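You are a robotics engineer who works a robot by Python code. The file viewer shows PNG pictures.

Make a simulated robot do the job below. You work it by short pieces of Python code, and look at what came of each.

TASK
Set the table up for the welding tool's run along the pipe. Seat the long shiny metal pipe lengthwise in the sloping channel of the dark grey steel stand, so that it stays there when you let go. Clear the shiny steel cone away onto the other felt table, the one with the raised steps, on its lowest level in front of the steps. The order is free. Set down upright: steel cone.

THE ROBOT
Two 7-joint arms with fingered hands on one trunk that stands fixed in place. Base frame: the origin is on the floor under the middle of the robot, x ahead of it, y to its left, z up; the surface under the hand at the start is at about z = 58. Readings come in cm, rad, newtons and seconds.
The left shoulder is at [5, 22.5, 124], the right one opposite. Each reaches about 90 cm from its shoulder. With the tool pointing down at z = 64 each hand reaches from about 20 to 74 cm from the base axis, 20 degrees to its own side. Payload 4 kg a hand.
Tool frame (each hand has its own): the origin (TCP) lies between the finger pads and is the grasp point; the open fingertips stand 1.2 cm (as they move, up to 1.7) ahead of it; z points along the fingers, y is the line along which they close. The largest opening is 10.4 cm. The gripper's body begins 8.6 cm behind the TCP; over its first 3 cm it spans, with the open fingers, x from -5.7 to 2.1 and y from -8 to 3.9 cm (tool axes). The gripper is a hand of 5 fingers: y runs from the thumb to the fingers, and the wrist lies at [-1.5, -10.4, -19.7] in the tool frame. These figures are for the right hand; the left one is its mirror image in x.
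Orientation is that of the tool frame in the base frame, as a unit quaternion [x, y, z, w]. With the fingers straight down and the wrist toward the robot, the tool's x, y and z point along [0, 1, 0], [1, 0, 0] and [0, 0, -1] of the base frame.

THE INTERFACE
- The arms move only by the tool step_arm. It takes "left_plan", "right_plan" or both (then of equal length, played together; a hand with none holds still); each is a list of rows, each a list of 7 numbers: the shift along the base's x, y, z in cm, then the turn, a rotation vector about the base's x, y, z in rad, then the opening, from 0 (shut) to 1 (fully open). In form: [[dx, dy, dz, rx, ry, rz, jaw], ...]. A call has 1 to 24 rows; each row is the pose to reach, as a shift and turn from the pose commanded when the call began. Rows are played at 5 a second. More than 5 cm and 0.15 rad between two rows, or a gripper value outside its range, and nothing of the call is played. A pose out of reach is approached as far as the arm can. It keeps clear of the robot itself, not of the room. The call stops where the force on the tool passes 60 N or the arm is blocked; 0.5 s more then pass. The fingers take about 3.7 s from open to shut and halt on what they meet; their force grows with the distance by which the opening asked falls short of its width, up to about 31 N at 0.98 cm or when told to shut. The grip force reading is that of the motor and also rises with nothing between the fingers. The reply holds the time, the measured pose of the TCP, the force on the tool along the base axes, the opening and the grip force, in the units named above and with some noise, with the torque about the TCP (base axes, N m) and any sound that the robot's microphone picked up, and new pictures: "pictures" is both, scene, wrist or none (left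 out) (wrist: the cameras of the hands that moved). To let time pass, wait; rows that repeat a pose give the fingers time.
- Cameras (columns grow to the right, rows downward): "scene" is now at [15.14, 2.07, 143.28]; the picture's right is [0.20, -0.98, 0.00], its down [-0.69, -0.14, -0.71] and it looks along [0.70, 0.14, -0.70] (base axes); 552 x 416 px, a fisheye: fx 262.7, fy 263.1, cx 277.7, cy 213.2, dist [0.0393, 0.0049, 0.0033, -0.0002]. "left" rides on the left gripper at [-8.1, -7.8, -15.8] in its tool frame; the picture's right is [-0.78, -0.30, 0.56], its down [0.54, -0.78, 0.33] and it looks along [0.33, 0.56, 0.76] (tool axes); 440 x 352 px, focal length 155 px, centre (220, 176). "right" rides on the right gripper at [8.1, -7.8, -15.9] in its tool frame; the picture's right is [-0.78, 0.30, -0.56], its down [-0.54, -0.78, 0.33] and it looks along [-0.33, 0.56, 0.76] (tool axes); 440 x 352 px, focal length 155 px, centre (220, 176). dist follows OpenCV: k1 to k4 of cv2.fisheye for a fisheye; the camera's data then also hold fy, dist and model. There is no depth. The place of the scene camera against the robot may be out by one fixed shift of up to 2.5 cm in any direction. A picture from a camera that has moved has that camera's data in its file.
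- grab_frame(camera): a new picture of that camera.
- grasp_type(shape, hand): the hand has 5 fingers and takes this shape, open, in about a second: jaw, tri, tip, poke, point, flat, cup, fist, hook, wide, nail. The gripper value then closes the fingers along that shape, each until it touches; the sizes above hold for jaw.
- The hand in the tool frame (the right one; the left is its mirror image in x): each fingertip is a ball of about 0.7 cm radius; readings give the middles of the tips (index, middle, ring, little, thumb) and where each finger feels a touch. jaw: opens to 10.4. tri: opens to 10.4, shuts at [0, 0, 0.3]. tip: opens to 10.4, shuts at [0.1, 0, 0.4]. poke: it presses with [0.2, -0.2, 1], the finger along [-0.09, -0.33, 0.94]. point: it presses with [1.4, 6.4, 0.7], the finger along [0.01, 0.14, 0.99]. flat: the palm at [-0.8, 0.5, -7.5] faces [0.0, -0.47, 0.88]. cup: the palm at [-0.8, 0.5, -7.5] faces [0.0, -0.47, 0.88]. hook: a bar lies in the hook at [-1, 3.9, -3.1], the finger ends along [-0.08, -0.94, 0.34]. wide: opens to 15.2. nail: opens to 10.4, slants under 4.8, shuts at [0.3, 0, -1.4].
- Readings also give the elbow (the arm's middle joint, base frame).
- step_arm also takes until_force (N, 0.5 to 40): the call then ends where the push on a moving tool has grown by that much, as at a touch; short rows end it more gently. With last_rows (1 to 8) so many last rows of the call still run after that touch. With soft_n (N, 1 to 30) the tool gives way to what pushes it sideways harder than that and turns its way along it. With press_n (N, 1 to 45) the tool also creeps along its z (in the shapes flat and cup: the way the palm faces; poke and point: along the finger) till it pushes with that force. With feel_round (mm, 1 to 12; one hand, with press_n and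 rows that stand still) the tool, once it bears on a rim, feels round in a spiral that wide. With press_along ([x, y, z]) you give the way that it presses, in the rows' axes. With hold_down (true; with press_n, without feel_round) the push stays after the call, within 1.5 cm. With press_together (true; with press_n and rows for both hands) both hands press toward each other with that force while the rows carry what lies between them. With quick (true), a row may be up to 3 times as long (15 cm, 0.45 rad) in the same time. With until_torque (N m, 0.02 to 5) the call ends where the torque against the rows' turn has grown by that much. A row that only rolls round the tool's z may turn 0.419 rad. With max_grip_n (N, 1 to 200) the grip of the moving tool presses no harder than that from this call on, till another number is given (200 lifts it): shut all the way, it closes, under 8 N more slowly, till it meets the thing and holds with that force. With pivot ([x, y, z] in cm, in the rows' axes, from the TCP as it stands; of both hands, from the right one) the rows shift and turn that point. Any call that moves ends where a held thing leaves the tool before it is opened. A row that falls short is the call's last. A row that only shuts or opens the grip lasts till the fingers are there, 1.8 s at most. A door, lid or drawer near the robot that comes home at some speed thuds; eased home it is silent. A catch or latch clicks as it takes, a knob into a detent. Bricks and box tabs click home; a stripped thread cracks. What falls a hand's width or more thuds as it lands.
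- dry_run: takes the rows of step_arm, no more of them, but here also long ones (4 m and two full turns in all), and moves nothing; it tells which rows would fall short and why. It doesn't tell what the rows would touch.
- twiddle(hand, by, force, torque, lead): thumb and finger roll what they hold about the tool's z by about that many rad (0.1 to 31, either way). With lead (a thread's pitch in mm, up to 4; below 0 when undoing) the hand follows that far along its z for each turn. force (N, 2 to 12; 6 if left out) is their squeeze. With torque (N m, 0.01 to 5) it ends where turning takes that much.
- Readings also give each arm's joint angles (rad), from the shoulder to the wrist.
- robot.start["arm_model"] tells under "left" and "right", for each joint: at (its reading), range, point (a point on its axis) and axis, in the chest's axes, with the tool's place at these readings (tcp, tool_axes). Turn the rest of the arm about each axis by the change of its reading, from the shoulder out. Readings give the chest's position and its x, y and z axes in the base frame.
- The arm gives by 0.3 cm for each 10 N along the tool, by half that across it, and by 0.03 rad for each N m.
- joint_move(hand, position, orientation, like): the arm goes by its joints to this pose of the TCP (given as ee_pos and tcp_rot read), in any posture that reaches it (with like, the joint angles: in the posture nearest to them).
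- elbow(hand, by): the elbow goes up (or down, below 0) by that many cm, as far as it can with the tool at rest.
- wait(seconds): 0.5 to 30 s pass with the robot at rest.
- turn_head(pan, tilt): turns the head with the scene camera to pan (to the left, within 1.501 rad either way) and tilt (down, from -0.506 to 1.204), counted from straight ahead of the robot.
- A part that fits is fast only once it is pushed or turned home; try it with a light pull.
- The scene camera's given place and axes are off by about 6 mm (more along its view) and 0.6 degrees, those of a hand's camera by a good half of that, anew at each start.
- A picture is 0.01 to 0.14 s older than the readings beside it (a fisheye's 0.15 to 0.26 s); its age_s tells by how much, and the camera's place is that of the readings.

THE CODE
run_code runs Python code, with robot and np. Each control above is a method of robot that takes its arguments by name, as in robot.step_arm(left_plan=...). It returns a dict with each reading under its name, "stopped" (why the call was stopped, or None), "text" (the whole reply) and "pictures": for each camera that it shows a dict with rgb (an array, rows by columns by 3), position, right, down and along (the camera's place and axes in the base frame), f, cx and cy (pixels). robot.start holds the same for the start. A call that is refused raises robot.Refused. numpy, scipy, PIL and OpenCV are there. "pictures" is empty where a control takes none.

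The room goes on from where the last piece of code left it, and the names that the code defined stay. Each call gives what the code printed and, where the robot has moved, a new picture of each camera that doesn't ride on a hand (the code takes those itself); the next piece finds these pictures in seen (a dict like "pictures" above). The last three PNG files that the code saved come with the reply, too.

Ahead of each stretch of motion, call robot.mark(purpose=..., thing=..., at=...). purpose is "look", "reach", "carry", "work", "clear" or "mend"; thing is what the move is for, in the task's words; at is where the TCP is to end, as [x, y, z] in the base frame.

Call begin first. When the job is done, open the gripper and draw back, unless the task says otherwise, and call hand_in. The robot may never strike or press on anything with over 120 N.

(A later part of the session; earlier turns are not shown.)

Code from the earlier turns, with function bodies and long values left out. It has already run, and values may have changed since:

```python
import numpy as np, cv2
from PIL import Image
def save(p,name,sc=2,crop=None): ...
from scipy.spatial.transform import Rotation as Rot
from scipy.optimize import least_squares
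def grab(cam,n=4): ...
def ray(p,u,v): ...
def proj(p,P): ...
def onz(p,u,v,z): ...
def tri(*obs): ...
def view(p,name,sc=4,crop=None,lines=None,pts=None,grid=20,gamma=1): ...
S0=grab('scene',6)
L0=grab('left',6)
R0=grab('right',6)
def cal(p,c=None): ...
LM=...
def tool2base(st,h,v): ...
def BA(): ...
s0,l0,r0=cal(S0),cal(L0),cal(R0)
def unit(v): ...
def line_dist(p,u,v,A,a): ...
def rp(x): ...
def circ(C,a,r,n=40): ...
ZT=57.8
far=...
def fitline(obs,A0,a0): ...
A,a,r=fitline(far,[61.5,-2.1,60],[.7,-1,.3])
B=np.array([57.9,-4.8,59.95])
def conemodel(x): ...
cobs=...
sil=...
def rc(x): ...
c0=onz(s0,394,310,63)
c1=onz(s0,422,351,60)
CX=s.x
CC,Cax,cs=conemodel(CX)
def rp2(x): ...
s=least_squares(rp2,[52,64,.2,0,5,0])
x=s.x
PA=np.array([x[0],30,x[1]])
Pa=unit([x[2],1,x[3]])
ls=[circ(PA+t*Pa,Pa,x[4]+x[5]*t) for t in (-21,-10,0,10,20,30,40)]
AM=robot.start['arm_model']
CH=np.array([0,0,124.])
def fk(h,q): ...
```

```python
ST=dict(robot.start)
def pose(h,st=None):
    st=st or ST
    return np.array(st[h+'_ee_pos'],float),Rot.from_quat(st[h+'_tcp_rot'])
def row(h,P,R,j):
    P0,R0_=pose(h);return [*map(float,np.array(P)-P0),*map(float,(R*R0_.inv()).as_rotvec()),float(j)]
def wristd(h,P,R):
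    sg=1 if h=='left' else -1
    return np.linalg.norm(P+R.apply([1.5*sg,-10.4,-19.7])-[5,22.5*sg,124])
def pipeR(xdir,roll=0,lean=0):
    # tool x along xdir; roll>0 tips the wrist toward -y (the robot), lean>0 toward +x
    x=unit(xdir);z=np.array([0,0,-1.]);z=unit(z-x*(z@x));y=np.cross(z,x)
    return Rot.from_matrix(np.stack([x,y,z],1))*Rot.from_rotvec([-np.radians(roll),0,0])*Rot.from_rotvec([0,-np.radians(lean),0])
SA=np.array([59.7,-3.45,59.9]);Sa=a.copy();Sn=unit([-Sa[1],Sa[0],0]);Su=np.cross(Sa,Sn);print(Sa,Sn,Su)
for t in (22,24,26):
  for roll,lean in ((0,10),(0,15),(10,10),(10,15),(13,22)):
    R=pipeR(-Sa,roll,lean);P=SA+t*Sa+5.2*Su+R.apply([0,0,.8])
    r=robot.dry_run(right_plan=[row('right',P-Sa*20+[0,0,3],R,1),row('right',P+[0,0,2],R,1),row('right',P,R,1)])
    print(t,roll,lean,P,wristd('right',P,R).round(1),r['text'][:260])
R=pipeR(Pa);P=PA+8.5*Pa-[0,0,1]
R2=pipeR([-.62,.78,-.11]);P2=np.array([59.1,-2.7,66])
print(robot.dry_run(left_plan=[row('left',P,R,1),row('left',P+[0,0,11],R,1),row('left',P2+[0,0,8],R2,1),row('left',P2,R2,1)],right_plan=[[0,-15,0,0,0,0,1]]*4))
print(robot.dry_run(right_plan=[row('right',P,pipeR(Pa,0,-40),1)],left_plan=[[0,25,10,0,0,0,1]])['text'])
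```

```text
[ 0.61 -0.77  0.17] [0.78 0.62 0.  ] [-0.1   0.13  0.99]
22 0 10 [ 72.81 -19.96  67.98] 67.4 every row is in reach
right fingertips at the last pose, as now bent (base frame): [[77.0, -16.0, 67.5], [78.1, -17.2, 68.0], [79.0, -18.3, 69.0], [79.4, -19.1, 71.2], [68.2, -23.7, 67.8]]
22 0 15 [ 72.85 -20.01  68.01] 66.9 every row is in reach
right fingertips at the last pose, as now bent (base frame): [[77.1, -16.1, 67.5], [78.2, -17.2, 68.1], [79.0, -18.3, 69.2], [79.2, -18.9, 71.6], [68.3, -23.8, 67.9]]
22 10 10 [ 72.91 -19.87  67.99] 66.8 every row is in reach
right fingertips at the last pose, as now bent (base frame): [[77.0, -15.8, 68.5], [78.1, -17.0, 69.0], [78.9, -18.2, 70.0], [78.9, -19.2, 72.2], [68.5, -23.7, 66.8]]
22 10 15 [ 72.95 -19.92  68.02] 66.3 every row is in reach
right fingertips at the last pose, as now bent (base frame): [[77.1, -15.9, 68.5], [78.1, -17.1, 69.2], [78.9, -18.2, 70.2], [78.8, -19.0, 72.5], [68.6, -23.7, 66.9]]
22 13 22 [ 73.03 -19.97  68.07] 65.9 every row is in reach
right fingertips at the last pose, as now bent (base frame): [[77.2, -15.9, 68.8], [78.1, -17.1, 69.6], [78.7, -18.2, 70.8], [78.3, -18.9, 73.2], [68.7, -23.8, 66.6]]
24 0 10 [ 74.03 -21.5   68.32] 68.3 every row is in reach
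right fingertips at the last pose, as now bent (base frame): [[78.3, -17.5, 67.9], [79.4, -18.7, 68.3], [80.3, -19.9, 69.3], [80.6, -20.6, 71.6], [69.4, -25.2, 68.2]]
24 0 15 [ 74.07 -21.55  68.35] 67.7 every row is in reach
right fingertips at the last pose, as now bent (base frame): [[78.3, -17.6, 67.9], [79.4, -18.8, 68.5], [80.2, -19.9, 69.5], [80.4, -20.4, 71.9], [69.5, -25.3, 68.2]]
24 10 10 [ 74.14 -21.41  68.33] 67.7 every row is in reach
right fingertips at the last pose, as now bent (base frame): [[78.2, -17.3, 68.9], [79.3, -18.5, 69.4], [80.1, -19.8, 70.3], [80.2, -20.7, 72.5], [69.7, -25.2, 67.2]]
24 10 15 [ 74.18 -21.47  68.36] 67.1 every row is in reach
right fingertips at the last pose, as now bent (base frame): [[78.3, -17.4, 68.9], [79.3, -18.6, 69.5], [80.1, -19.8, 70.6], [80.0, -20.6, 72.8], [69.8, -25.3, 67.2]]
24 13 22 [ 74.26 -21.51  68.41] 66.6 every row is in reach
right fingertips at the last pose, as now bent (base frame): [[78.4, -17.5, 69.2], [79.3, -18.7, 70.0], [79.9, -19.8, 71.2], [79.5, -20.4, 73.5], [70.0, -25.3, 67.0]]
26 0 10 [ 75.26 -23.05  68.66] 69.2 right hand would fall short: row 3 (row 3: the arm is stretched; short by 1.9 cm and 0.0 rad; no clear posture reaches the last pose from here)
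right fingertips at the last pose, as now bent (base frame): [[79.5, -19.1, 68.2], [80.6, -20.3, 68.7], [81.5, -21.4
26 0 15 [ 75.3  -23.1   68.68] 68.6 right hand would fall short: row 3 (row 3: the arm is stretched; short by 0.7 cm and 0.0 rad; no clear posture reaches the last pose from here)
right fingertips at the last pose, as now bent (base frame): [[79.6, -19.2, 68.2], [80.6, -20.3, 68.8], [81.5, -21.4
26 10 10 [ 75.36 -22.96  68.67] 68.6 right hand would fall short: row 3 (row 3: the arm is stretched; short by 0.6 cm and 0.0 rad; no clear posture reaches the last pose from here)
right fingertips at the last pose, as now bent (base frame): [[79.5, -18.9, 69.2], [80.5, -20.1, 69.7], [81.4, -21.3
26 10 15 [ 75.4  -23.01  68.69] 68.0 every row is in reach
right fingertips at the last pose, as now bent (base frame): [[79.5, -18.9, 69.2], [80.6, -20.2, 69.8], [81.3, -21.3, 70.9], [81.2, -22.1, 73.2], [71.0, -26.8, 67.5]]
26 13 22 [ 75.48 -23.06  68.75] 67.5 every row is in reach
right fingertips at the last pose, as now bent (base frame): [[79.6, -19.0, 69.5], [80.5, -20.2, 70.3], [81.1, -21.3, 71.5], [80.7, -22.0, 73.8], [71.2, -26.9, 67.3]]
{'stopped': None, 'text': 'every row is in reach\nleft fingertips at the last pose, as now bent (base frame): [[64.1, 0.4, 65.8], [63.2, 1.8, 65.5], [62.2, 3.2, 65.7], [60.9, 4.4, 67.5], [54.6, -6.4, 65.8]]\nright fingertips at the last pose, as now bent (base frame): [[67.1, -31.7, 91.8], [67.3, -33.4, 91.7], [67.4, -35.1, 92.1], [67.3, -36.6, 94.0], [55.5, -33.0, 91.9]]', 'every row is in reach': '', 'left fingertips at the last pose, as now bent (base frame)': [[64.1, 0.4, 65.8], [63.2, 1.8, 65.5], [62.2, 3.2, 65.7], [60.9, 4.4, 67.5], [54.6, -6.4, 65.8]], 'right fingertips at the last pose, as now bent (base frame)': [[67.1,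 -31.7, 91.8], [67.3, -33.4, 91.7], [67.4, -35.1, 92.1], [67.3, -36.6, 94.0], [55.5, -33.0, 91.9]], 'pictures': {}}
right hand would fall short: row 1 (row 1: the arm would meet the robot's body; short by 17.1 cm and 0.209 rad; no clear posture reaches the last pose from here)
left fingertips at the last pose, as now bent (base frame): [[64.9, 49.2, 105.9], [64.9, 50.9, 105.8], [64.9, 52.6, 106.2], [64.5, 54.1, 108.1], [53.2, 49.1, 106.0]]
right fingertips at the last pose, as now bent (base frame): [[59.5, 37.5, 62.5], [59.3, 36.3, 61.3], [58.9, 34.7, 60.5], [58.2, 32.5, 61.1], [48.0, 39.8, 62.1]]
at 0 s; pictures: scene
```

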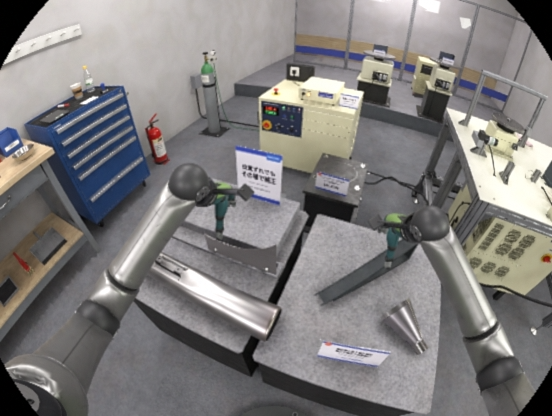

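```python
from scipy.interpolate import PchipInterpolator
from scipy.spatial.transform import Slerp
JAW={'left':1.,'right':1.}
def dense(h,wps):
    P0,R0_=pose(h)
    Ps=np.array([P0]+[w[0] for w in wps],float);Rs=Rot.concatenate([R0_]+[w[1] for w in wps]);Js=[JAW[h]]+[w[2] for w in wps]
    d=[max(np.linalg.norm(Ps[i+1]-Ps[i])/5,(Rs[i+1]*Rs[i].inv()).magnitude()/.15,.05) for i in range(len(wps))]
    u=np.r_[0,np.cumsum(d)];uu=np.linspace(0,u[-1],600)
    P=PchipInterpolator(u,Ps)(uu);R=Slerp(u,Rs)(np.clip(uu,0,u[-1]));J=np.interp(uu,u,Js)
    c=np.r_[0,np.cumsum(np.maximum(np.maximum(np.linalg.norm(np.diff(P,axis=0),axis=1)/5,(R[1:]*R[:-1].inv()).magnitude()/.15),1e-6))]
    return P,R,J,c
def plan(h,wps,n=None,speed=.7,ramp=(3,3)):
    P,R,J,c=dense(h,wps)
    def prof(n):
        i=np.arange(n);w=np.minimum(1,np.minimum((i+1)/(ramp[0]+1),(n-i)/(ramp[1]+1)));return w/w.sum()
    if n is None:
        n=1
        while prof(n).max()*c[-1]>speed:n+=1
    idx=[min(np.searchsorted(c,v*c[-1]-1e-9),599) for v in np.cumsum(prof(n))]
    return [(P[i],R[i],J[i]) for i in idx]
def rows(h,pl): return [row(h,*w) for w in pl]
def upd(r):
    ST.update({k:v for k,v in r.items() if k not in('pictures',)});return r
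def show(r,h):
    print('t',r.get('t'),'stopped',r['stopped'])
    for l in r['text'].split('\n'):
        o='right' if h=='left' else 'left'
        if not l.startswith((o+'_','chest','head','t:')): print(l)
def go(left=None,right=None,dry=False,**kw):
    a={}
    if left: a['left_plan']=rows('left',left)
    if right: a['right_plan']=rows('right',right)
    if dry:
        t=robot.dry_run(**a)['text'];print(len(left or right),t.split('\n')[0]);return t.startswith('every row')
    r=upd(robot.step_arm(**a,**kw))
    if left: JAW['left']=left[-1][2];show(r,'left')
    if right: JAW['right']=right[-1][2];show(r,'right')
    return r
RL=pipeR([Pa[0],Pa[1],0]);G=PA+8*Pa;pre=np.array([G[0],G[1],77.])
robot.mark(purpose='reach',thing='long shiny metal pipe',at=[float(G[0]),float(G[1]),62.4])
r=upd(robot.grasp_type(shape='wide',hand='left'));show(r,'left')
pl=plan('left',[(pre+[.5,-1.5,7],RL,1),(pre,RL,1)])
if go(left=pl,dry=True): go(left=pl)
def G_(cam,n=4):
    p=grab(cam,n);p['cam']=cam;return p
L1=G_('left');S1=G_('scene');l1,s1=cal(L1),cal(S1)
view(l1,'l.png',3,lines=ls,gamma=.8)
view(s1,'s.png',6,(110,200,310,365),lines=ls,gamma=.8)
```

```text
t 0.9 stopped None
left_ee_pos: [58.98, 24.45, 96.14]
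left_tcp_rot: [0.686, 0.727, 0.0, 0.0]
left_wrist_force: [-0.7, 0.1, 0.4]
left_ft_torque: [0.05, -0.04, -0.01]
left_grip_width: 15.04
left_finger_force: 0.0
left_shape: wide
left_fingertips: [[-0.56, 8.08, -1.31], [1.12, 8.22, -1.12], [2.79, 7.94, -1.32], [4.54, 7.36, -3.31], [0.06, -8.38, -1.4]]
left_joint angles: [0.595, 0.543, -0.408, 1.841, 0.44, -1.574, 0.531]
left_elbow: [23.72, 39.83, 99.87]
11 every row is in reach
t 3.5 stopped None
left_ee_pos: [53.6, 37.7, 76.94]
left_tcp_rot: [0.787, 0.617, 0.0, -0.001]
left_wrist_force: [-0.1, 0.1, 0.2]
left_ft_torque: [0.01, -0.01, 0.02]
left_grip_width: 15.2
left_finger_force: 0.0
left_shape: wide
left_fingertips: [[-0.61, 8.15, -1.52], [1.1, 8.22, -1.3], [2.73, 8.3, -1.69], [4.61, 7.7, -3.57], [-0.03, -8.45, -1.53]]
left_joint angles: [0.169, 0.757, -0.264, 1.555, 0.817, -0.904, -0.075]
left_elbow: [10.95, 46.23, 99.06]
left joints allow a turn about the tool's z of: [2.793, -3.665]
at 4 s; pictures: scene, l.png, s.png
```

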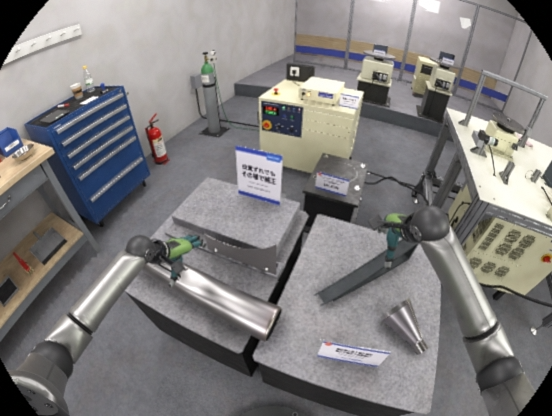

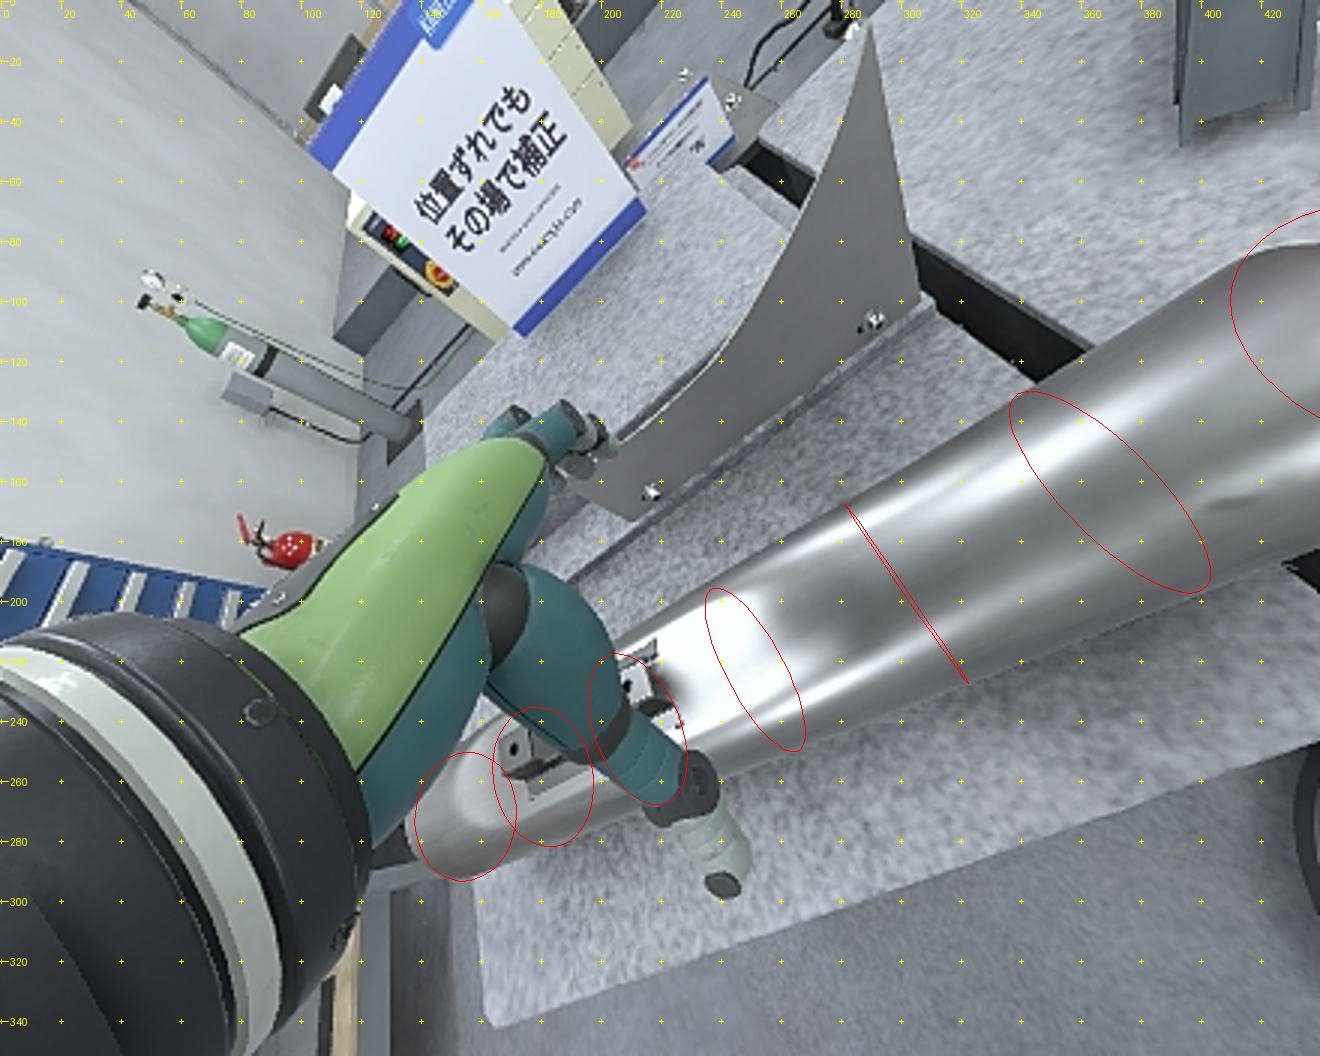

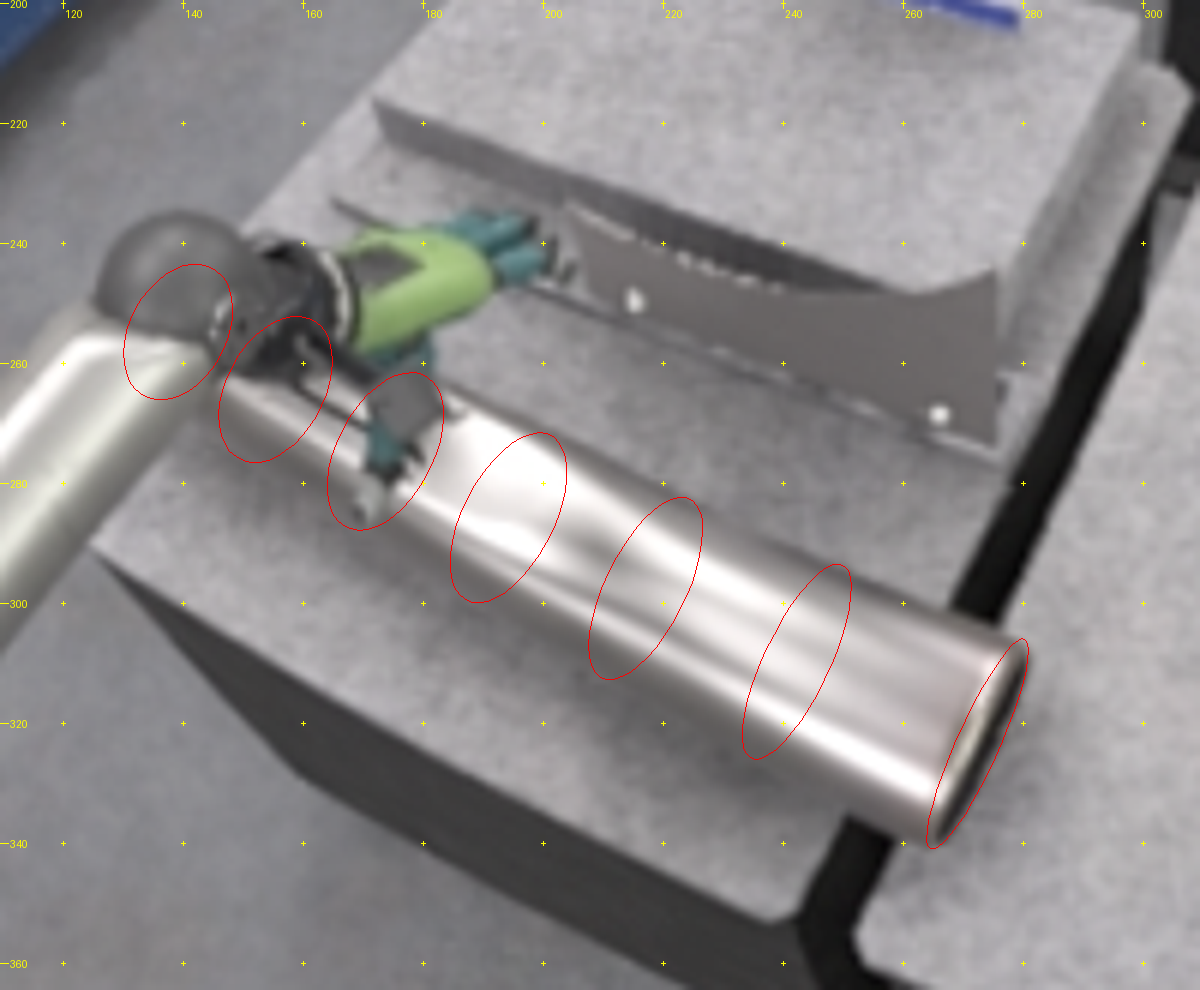

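```python
for n,u,v in [('railfar',393.5,48),('boltR',291,106.5),('boltL',217,163.7),('signBR',215.3,69.5),('signBL',173.7,112),('plateTR',289.7,7),('estop',146,91),('hole',209,228.3),('signTL',101.7,50.3),('ped1',243.5,33.5),('ped2',227.3,24.3)]: LM[n].append((L1,u,v))
LM['hole2']=[(S0,158.8,258),(L0,192.2,262.2),(L1,170.7,249)]
LM.pop('plateBR')
BA()
s0,l0,r0,l1,s1=map(cal,(S0,L0,R0,L1,S1))
print(tri((l0,175.5,302.4),(l1,163.5,341)))
view(l1,'l.png',9,(120,195,260,305),gamma=.8,grid=10)
view(l0,'l0.png',12,(160,235,250,290),gamma=.8,grid=10)
view(l1,'l2.png',10,(370,0,440,100),gamma=.8,grid=10)
```

```text
{'scene': (array([ 0.16, -0.97,  0.04]), array([ 0.15,  0.25, -0.17])), 'left': (array([0.08, 0.28, 0.15]), array([-0.14,  0.07, -0.02])), 'right': (array([ 0.08, -0.09, -0.09]), array([0.29, 0.39, 0.2 ]))}
railfar [61.8 -2.2 59.7] [[-0.3, 0.2], [-0.4, -0.3], [0.4, -0.0], [0.8, -0.5]]
railnear [58.1 -4.9 59.8] [[0.1, 0.0], [-0.1, -0.0], [-0.1, -0.0]]
boltR [67.9 16.6 62. ] [[-0.0, 0.2], [0.1, 0.2], [0.5, -0.4], [0.0, -0.2]]
boltL [72.4 38.3 62.2] [[0.4, 0.5], [-0.4, 0.1], [-0.4, -0.2]]
signBR [100.   17.9  65.3] [[0.2, -0.1], [0.3, 0.1], [-0.1, 0.1], [-0.5, 0.1]]
signBL [103.9  38.3  65.4] [[0.3, 0.1], [0.1, -0.6], [0.0, 0.1]]
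plateTR [67.4 12.9 78.4] [[-0.1, -0.6], [0.4, -0.1], [-0.5, 0.6], [-0.0, 0.6]]
stepFR [103.4   9.3  64.9] [[0.3, -0.0], [-0.1, 0.2], [-0.2, -0.2]]
stepNR [74.1 15.1 64.4] [[-0.0, -0.1], [-0.1, 0.1]]
ped1 [155.8 -23.5  38.2] [[0.0, 0.1], [-0.4, 0.0], [0.0, 0.1], [0.2, -0.0]]
ped2 [183.4 -28.8  38.5] [[0.2, -0.1], [-0.6, 0.2], [0.1, 0.2], [0.3, 0.0]]
estop [214.9  51.1  46.8] [[-0.1, -0.1], [0.1, 0.4], [-0.5, -0.2], [0.4, -0.2]]
hole [55.5 44.6 70.6] [[0.2, 0.0], [0.2, 0.0], [-0.5, 0.3]]
signTR [102.2  17.6  89.3] [[-0.2, -0.0], [0.2, -0.2]]
signTL [105.3  37.7  89.6] [[0.0, -0.1], [-0.3, 0.1], [0.5, -0.1]]
hole2 [57.7 53.6 70.9] [[-0.0, -0.2], [0.2, 0.1], [-0.0, 0.1]]
[-0.52  0.59]
[-0.57 -0.5 ]
(array([48.3, 75.6, 59.3]), [[0.2, -0.0], [-0.3, 0.2]])
at 4 s; pictures: l.png, l0.png, l2.png
```

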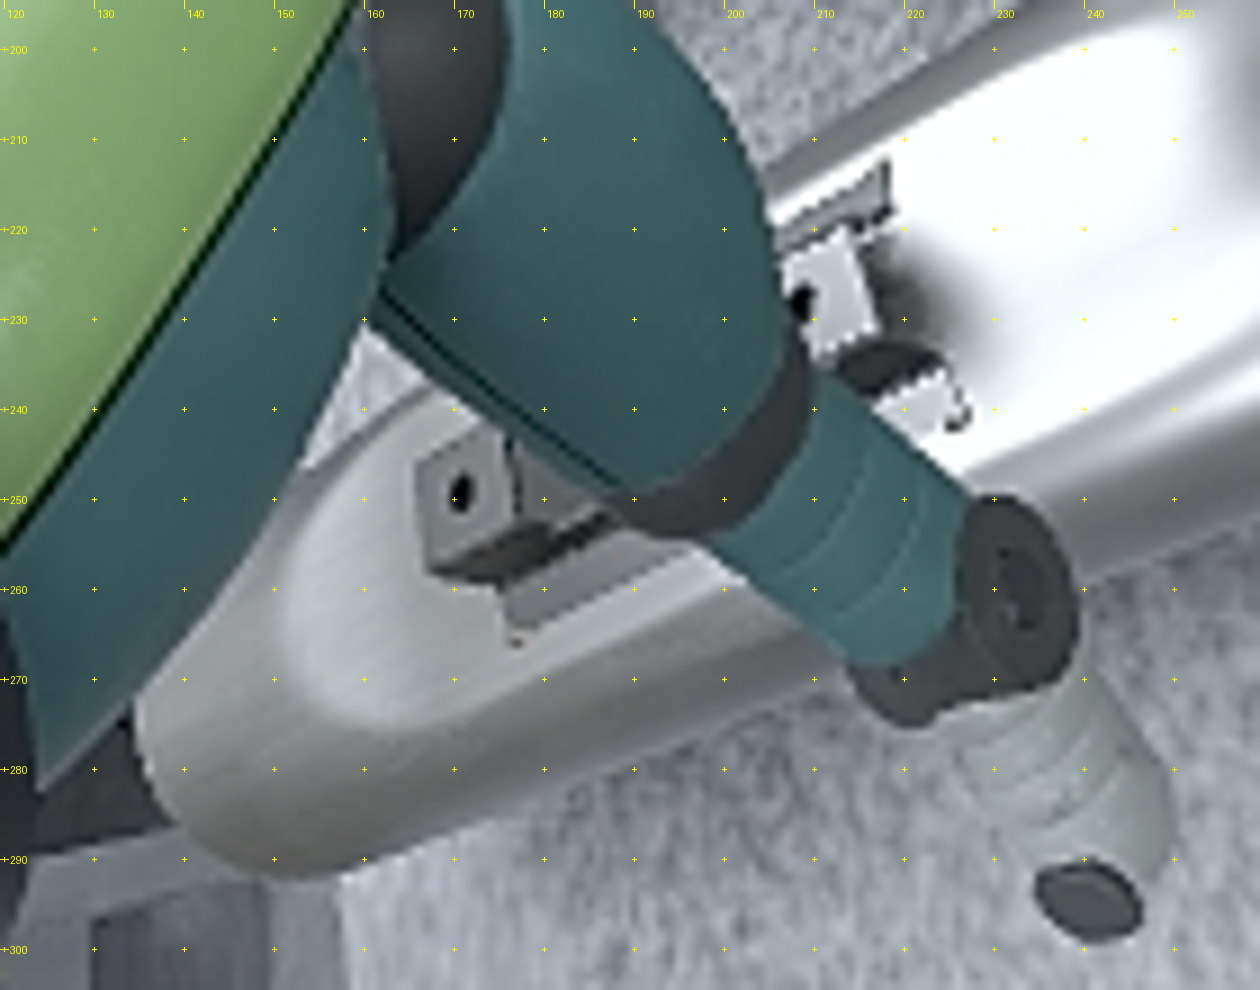

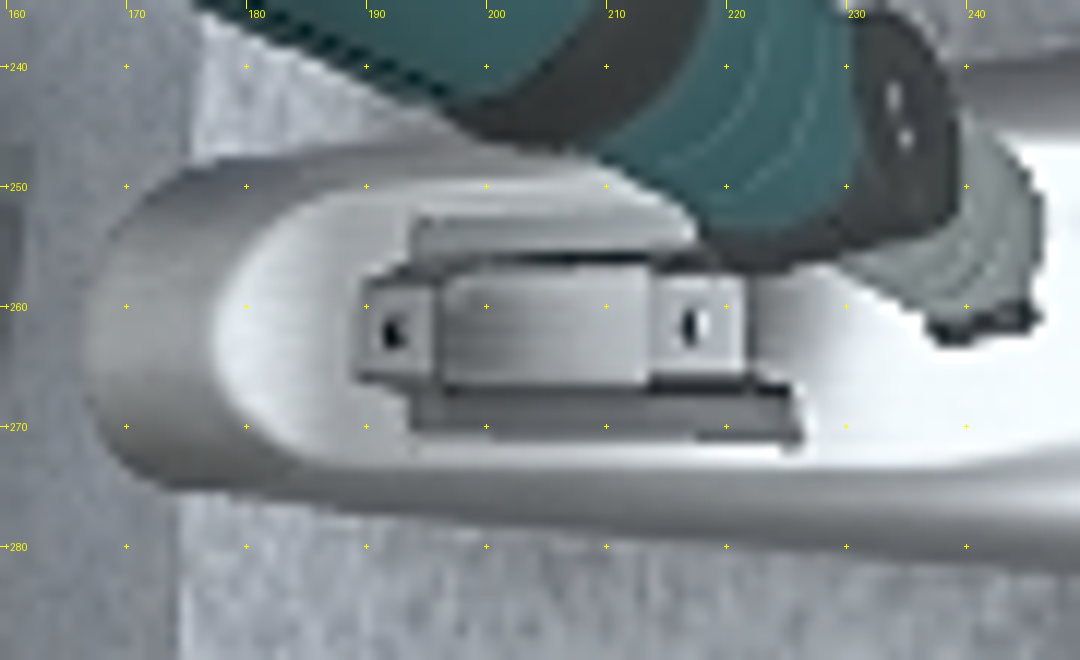

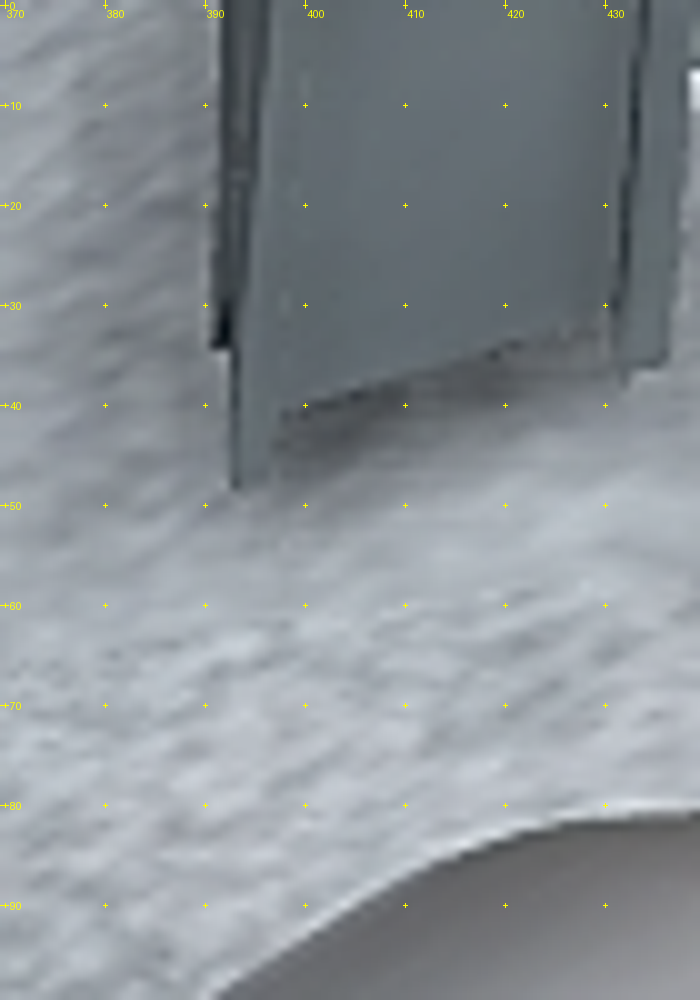

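```python
def cdist(p,c,w):
    q=proj(p,c);w=np.array(w);d=q[1:]-q[:-1];t=np.clip(((w-q[:-1])*d).sum(1)/(d*d).sum(1),0,1);return np.linalg.norm(q[:-1]+t[:,None]*d-w,axis=1).min()
obsP=[(l0,244,239.7),(l0,279.5,234.6),(l0,332.8,227.5),(l0,359.5,224.6),(l0,181,247.3),(l0,175,275),(l0,200,277.8),(l0,239.5,281),(l0,299.5,285.3),(l0,359.5,290.2),(l0,390.6,292.6),
(s0,240.3,291),(s0,268,301.5),(s0,277.2,305.3),(s0,251,334.9),(s0,261.8,340),
(l1,170,287),(l1,210,271),(l1,240,259.5),(l1,300,235.5),(l1,430,186),(l1,280,168.5),(l1,345,127),(l1,400,93.5)]
endP=[(l0,166.2,263),(l0,168,270),(l0,171.5,274),(l0,168,255),(l0,172,250.5),(l1,134.5,273),(l1,137,283),(l1,143,289.5),(l1,150,292)]
def rp3(x):
    A=np.array([x[0],30,x[1]]);a=unit([x[2],1,x[3]])
    c=circ(A+x[6]*a,a,x[4]+x[5]*x[6],200)
    return list(rp(x))+[cdist(p,c,(u,v))*.35 for p,u,v in endP]
s=least_squares(rp3,[51.7,63.4,.247,-.016,5.73,-.018,41]);print(s.x.round(3).tolist(),s.fun)
x=s.x;PX=x;PA=np.array([x[0],30,x[1]]);Pa=unit([x[2],1,x[3]])
for n,o in [('flangeN',[(l0,226,271),(l1,226.5,241.5),(s0,178,279)]),('flangeN2',[(l0,194,270.3),(l1,177,266)]),('blk',[(l0,221.5,265.5),(l1,217,231)]),('blk2',[(l0,189,265.7),(l1,167,257.5)]),('boss',[(l0,177.3,263),(l1,151,262)])]:
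    X,e=tri(*o);print(n,X,e,(X-PA)@Pa,(X-PA)@unit([Pa[1],-Pa[0],0]))
t=np.linspace(-21,x[6],200);r=x[4]+x[5]*t
print((t*r).sum()/r.sum(),(t*r*r).sum()/(r*r).sum(),t.mean())
```

```text
[51.959, 63.054, 0.245, 0.031, 5.759, -0.028, 39.145] [-0.07  0.12  0.21  0.11 -0.   -0.1   0.14  0.14  0.02  0.04  0.03 -0.41 -0.01 -0.02 -0.11 -0.25  0.24  0.13  0.13  0.01  0.09 -0.04  0.07 -0.05  0.07  0.17
  0.21  0.1   0.15  0.21  0.1   0.14  0.13]
flangeN [52.7 44.  68.3] [[0.1, 0.1], [-0.4, -0.4], [-0.0, 0.2]] 13.926330957976012 -2.6141245748606488
flangeN2 [55.7 56.1 68. ] [[-0.1, 0.1], [0.2, -0.3]] 26.37783524840439 -2.581951150519276
blk [54.3 43.6 70.4] [[0.3, 0.0], [-0.5, 0.1]] 13.982483876590424 -0.9648992192659431
blk2 [57.2 55.4 70.6] [[0.1, 0.0], [-0.2, 0.0]] 26.1340958216417 -0.958406244384285
boss [59.3 60.6 70.3] [[0.6, -0.2], [-0.9, 0.6]] 31.672956732651237 -0.15716065560262277
7.528201870998386 6.007895597097327 9.07251217368758
at 4 s; pictures: none, as the robot has not moved
```

```python
G=PA+7.3*Pa;G[0]-=.1;print(G)
robot.mark(purpose='reach',thing='long shiny metal pipe',at=[float(G[0]),float(G[1]),62.1])
go(left=plan('left',[([G[0],G[1],65],RL,1)],speed=.5,ramp=(2,2)))
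r=go(left=plan('left',[([G[0],G[1],62.1],RL,1)],n=6,ramp=(0,1)),until_force=3)
L2=G_('left');l2=cal(L2)
ls=[circ(PA+t*Pa,Pa,PX[4]+PX[5]*t) for t in (-21,-10,0,7.3,20,30,39)]
view(l2,'l.png',3,lines=ls,gamma=.8)
```

```text
[53.6  37.09 63.27]
t 5.3 stopped None
left_ee_pos: [53.8, 36.95, 65.16]
left_tcp_rot: [0.787, 0.617, 0.0, -0.001]
left_wrist_force: [-0.5, 0.6, 0.1]
left_ft_torque: [-0.02, -0.01, -0.02]
left_grip_width: 15.2
left_finger_force: 0.1
left_shape: wide
left_fingertips: [[-0.61, 8.15, -1.52], [1.1, 8.22, -1.3], [2.73, 8.3, -1.69], [4.61, 7.7, -3.57], [-0.03, -8.45, -1.53]]
left_joint angles: [0.206, 0.606, -0.358, 1.211, 0.831, -0.649, -0.265]
left_elbow: [13.03, 41.8, 95.69]
left joints allow a turn about the tool's z of: [1.222, -2.618]
t 7.1 stopped stopped in row 6 (left hand): the force on the tool changed by as much as was asked; the commanded pose now lies on the row's line, as far along as the tool got
left_ee_pos: [53.66, 37.14, 63.03]
left_tcp_rot: [0.787, 0.617, 0.0, -0.001]
left_wrist_force: [-2.1, 0.0, 1.0]
left_ft_torque: [0.01, 0.01, 0.0]
left_grip_width: 15.2
left_finger_force: 0.1
left_shape: wide
left_fingertips: [[-0.61, 8.15, -1.52], [1.1, 8.22, -1.3], [2.73, 8.3, -1.69], [4.61, 7.7, -3.57], [-0.03, -8.45, -1.53]]
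left_touch: [-, -, -, -, [0.4, -4.48, -4.06]]
left_joint angles: [0.223, 0.581, -0.374, 1.126, 0.871, -0.597, -0.332]
left_elbow: [13.67, 41.42, 95.56]
left joints allow a turn about the tool's z of: [1.047, -2.443]
stopped in row 6 (left hand): the force on the tool changed by as much as was asked; the commanded pose now lies on the row's line, as far along as the tool got
at 7 s; pictures: scene, l.png
```

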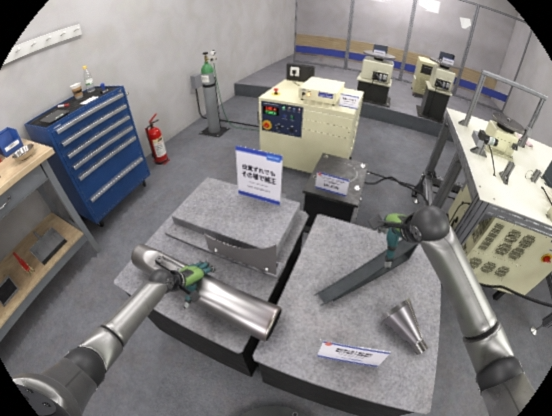

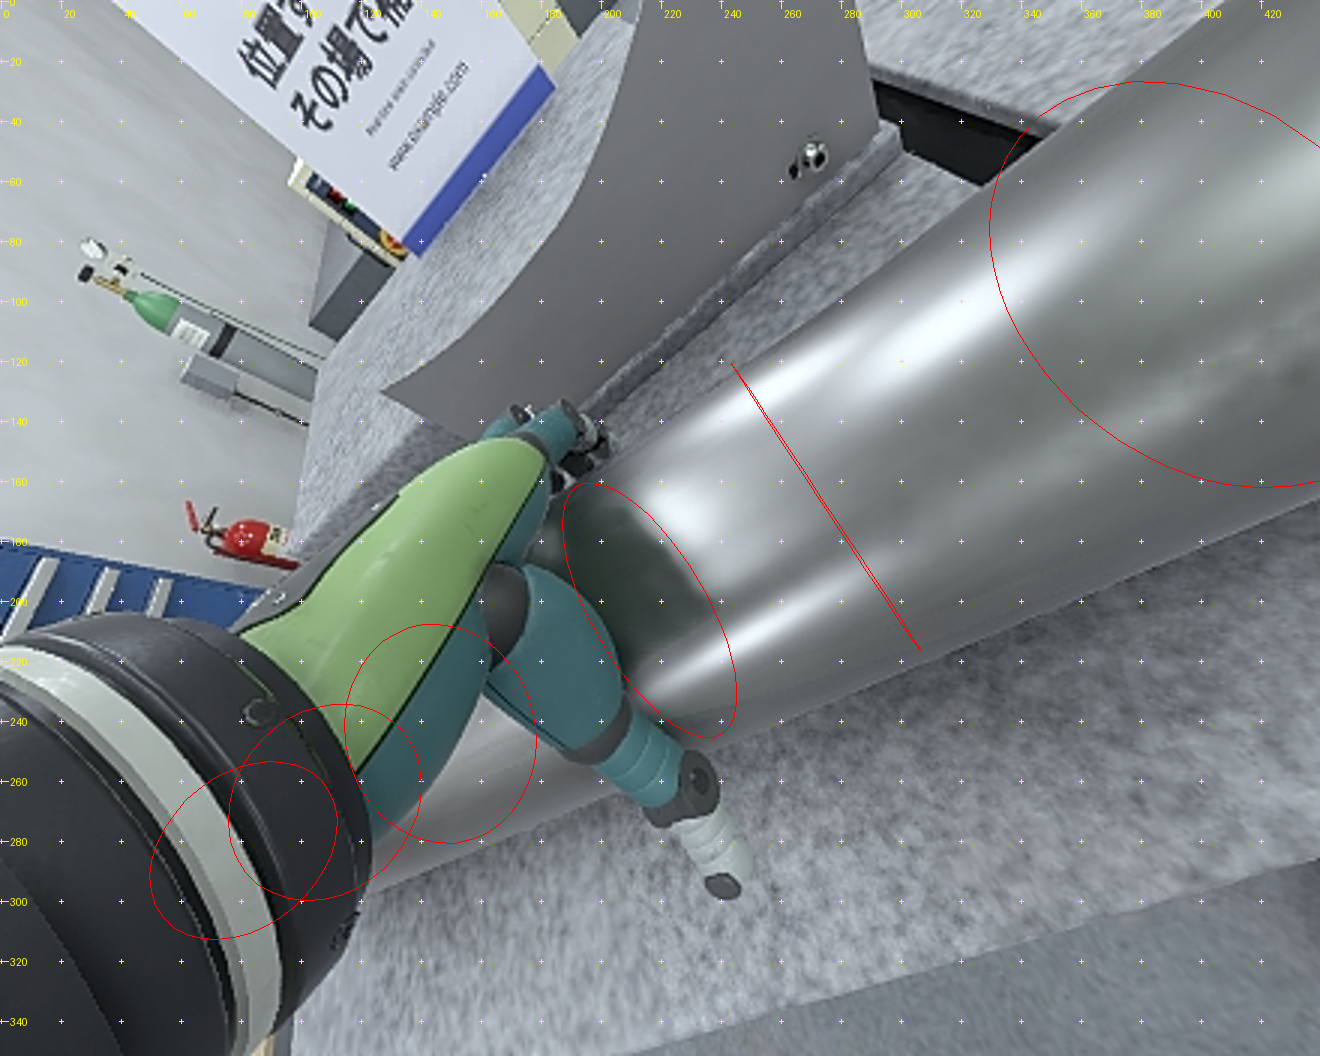

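```python
def toolray(p,st,h,u,v,xpl=0):
    P,R=pose(h,st);o=R.inv().apply(p['position']-P);d=R.inv().apply(ray(p,u,v));return o+d*(xpl-o[0])/d[0]
ST2=dict(ST)
print(proj(l2,tool2base(ST,'left',[0.4,-4.48,-4.06])),tool2base(ST,'left',[0.4,-4.48,-4.06]))
def planeview(p,st,h,xpl=0):
    P,R=pose(h,st);ys=np.linspace(-11,11,660);zs=np.linspace(-11,5,480)
    Y,Z=np.meshgrid(ys,zs);X=P+R.apply(np.stack([Y.ravel()*0+xpl,Y.ravel(),Z.ravel()],1));q=proj(p,X).astype(np.float32)
    im=cv2.remap(p['rgb'],q[:,0].reshape(Y.shape),q[:,1].reshape(Y.shape),cv2.INTER_CUBIC).copy()
    for y in range(-10,11,2):
        for z in range(-10,5,2): cv2.circle(im,(int((y+11)*30),int((z+11)*30)),2 if (y or z) else 5,(255,255,0),-1)
    return im
Image.fromarray(np.vstack([planeview(l0,robot.start,'left'),planeview(l2,ST2,'left')])).save('l.png')
for u,v in [(245,120),(300,76.5),(350,41),(397,1),(240,250),(310,219),(430,170),(130,296),(190,271)]:
    d,t=line_dist(l2,u,v,PA,Pa);print(round(t,1),round(d,2),round(PX[4]+PX[5]*t,2))
```

```text
[[206.75 235.86]] [49.41 38.59 67.1 ]
-0.2 5.71 5.76
-6.0 5.84 5.93
-10.1 5.69 6.04
-13.4 5.95 6.13
7.4 -6.05 5.55
-0.1 -6.08 5.76
-8.7 -6.35 6.0
26.5 -5.66 5.02
14.6 -5.92 5.35
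at 7 s; pictures: l.png
```

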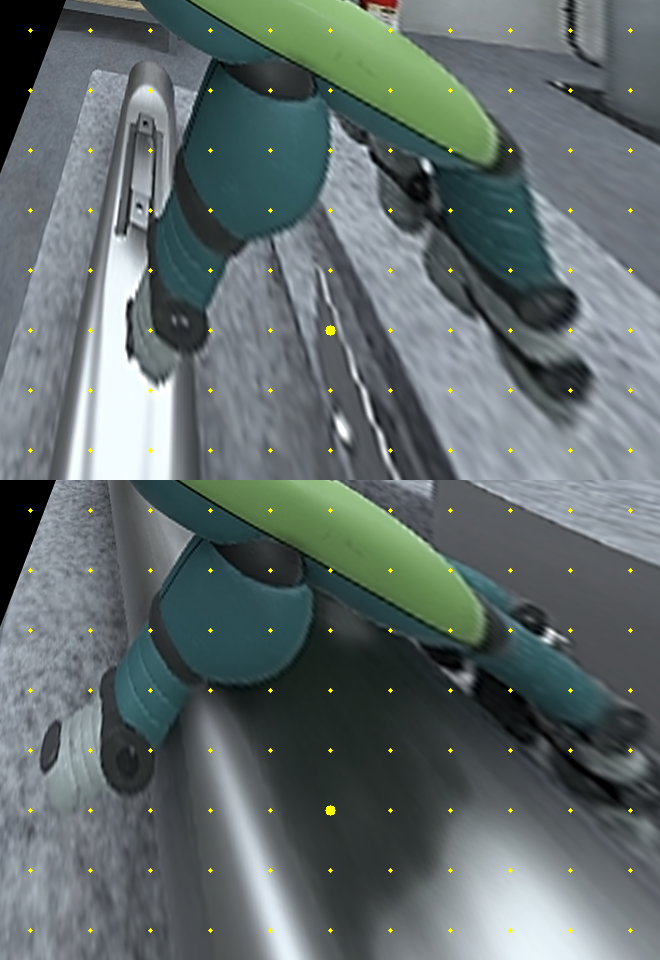

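```python
Gp=np.array([53.45,37.15,64.0])
robot.mark(purpose='reach',thing='long shiny metal pipe',at=Gp.tolist())
r=go(left=[(Gp,RL,.9),(Gp,RL,.82),(Gp,RL,0),(Gp,RL,0)])
L3=G_('left');l3=cal(L3)
view(l3,'l.png',2.5,lines=ls,gamma=.8)
```

```text
t 9.5 stopped None
left_ee_pos: [53.5, 37.15, 64.16]
left_tcp_rot: [0.791, 0.611, 0.0, 0.003]
left_wrist_force: [3.3, -1.5, 3.9]
left_mean force: [2.33, -0.43, 1.83]
left_ft_torque: [0.06, 0.03, -0.26]
left_grip_width: 11.61
left_finger_force: 31.2
left_shape: wide
left_fingertips: [[-0.66, 6.28, -0.11], [1.1, 6.29, 0.06], [2.76, 6.2, -0.15], [4.37, 5.91, -2.06], [-0.09, -5.91, 0.06]]
left_touch: [[-0.56, 5.97, -0.31], [1.08, 5.84, 0.09], [2.71, 5.81, -0.1], [4.48, 4.56, -3.32], [-0.13, -5.37, -0.01]]
left_joint angles: [0.209, 0.604, -0.368, 1.171, 0.887, -0.614, -0.33]
left_elbow: [12.95, 42.11, 95.69]
left joints allow a turn about the tool's z of: [1.222, -2.443]
at 9 s; pictures: scene, l.png
```

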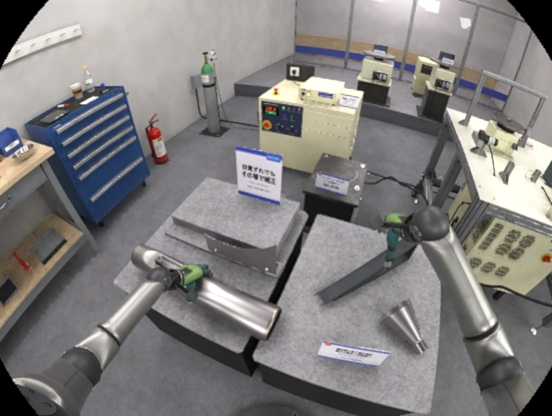

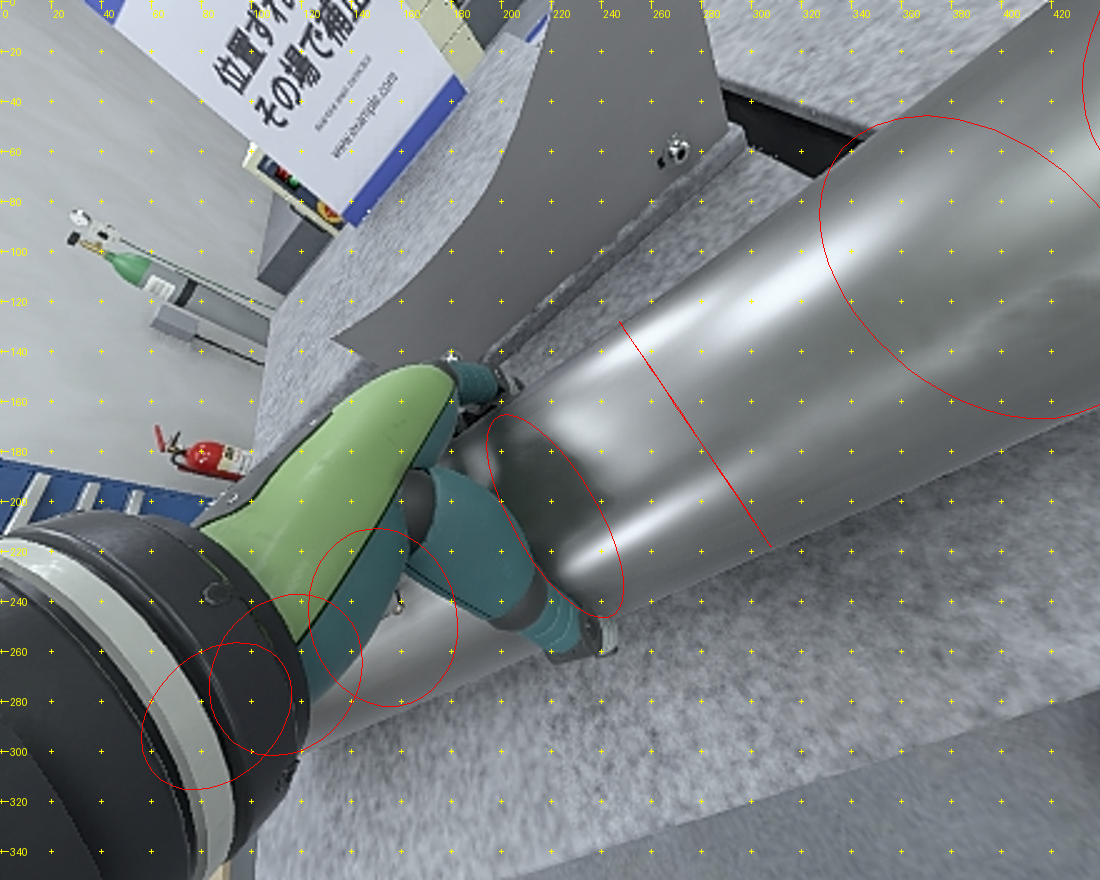

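```python
ST3=dict(ST)
robot.mark(purpose='carry',thing='long shiny metal pipe',at=[59.1,-2.6,67.5])
P,R=pose('left')
r=go(left=plan('left',[(P+[0,0,2.5],R,0)],n=6,ramp=(3,1)))
L4=G_('left');l4=cal(L4);S4=G_('scene');s4=cal(S4)
def carried(X,h,st0,st1=None):
    P0,R0_=pose(h,st0);P1,R1=pose(h,st1);return P1+(R1*R0_.inv()).apply(np.array(X)-P0)
lc=[carried(c,'left',ST3) for c in ls]
view(l4,'l.png',2.5,lines=lc,gamma=.8)
view(s4,'s.png',6,(110,220,310,365),lines=lc,gamma=.8)
```

```text
t 11.2 stopped None
left_ee_pos: [53.62, 37.03, 66.83]
left_tcp_rot: [0.788, 0.615, 0.005, 0.009]
left_wrist_force: [2.5, -2.2, 5.4]
left_ft_torque: [-0.09, -0.25, -0.01]
left_grip_width: 9.69
left_finger_force: 30.8
left_shape: wide
left_fingertips: [[-0.55, 5.72, 0.27], [1.03, 5.74, 0.29], [2.61, 5.92, -0.04], [4.38, 5.42, -1.79], [0.1, -5.23, 0.44]]
left_touch: [[-0.63, 5.39, 0.45], [1.1, 5.44, 0.44], [2.7, 5.46, 0.16], -, [0.14, -4.74, 0.52]]
left_joint angles: [0.183, 0.635, -0.342, 1.272, 0.848, -0.661, -0.253]
left_elbow: [12.35, 42.87, 96.4]
left joints allow a turn about the tool's z of: [1.396, -2.793]
at 11 s; pictures: scene, l.png, s.png
```

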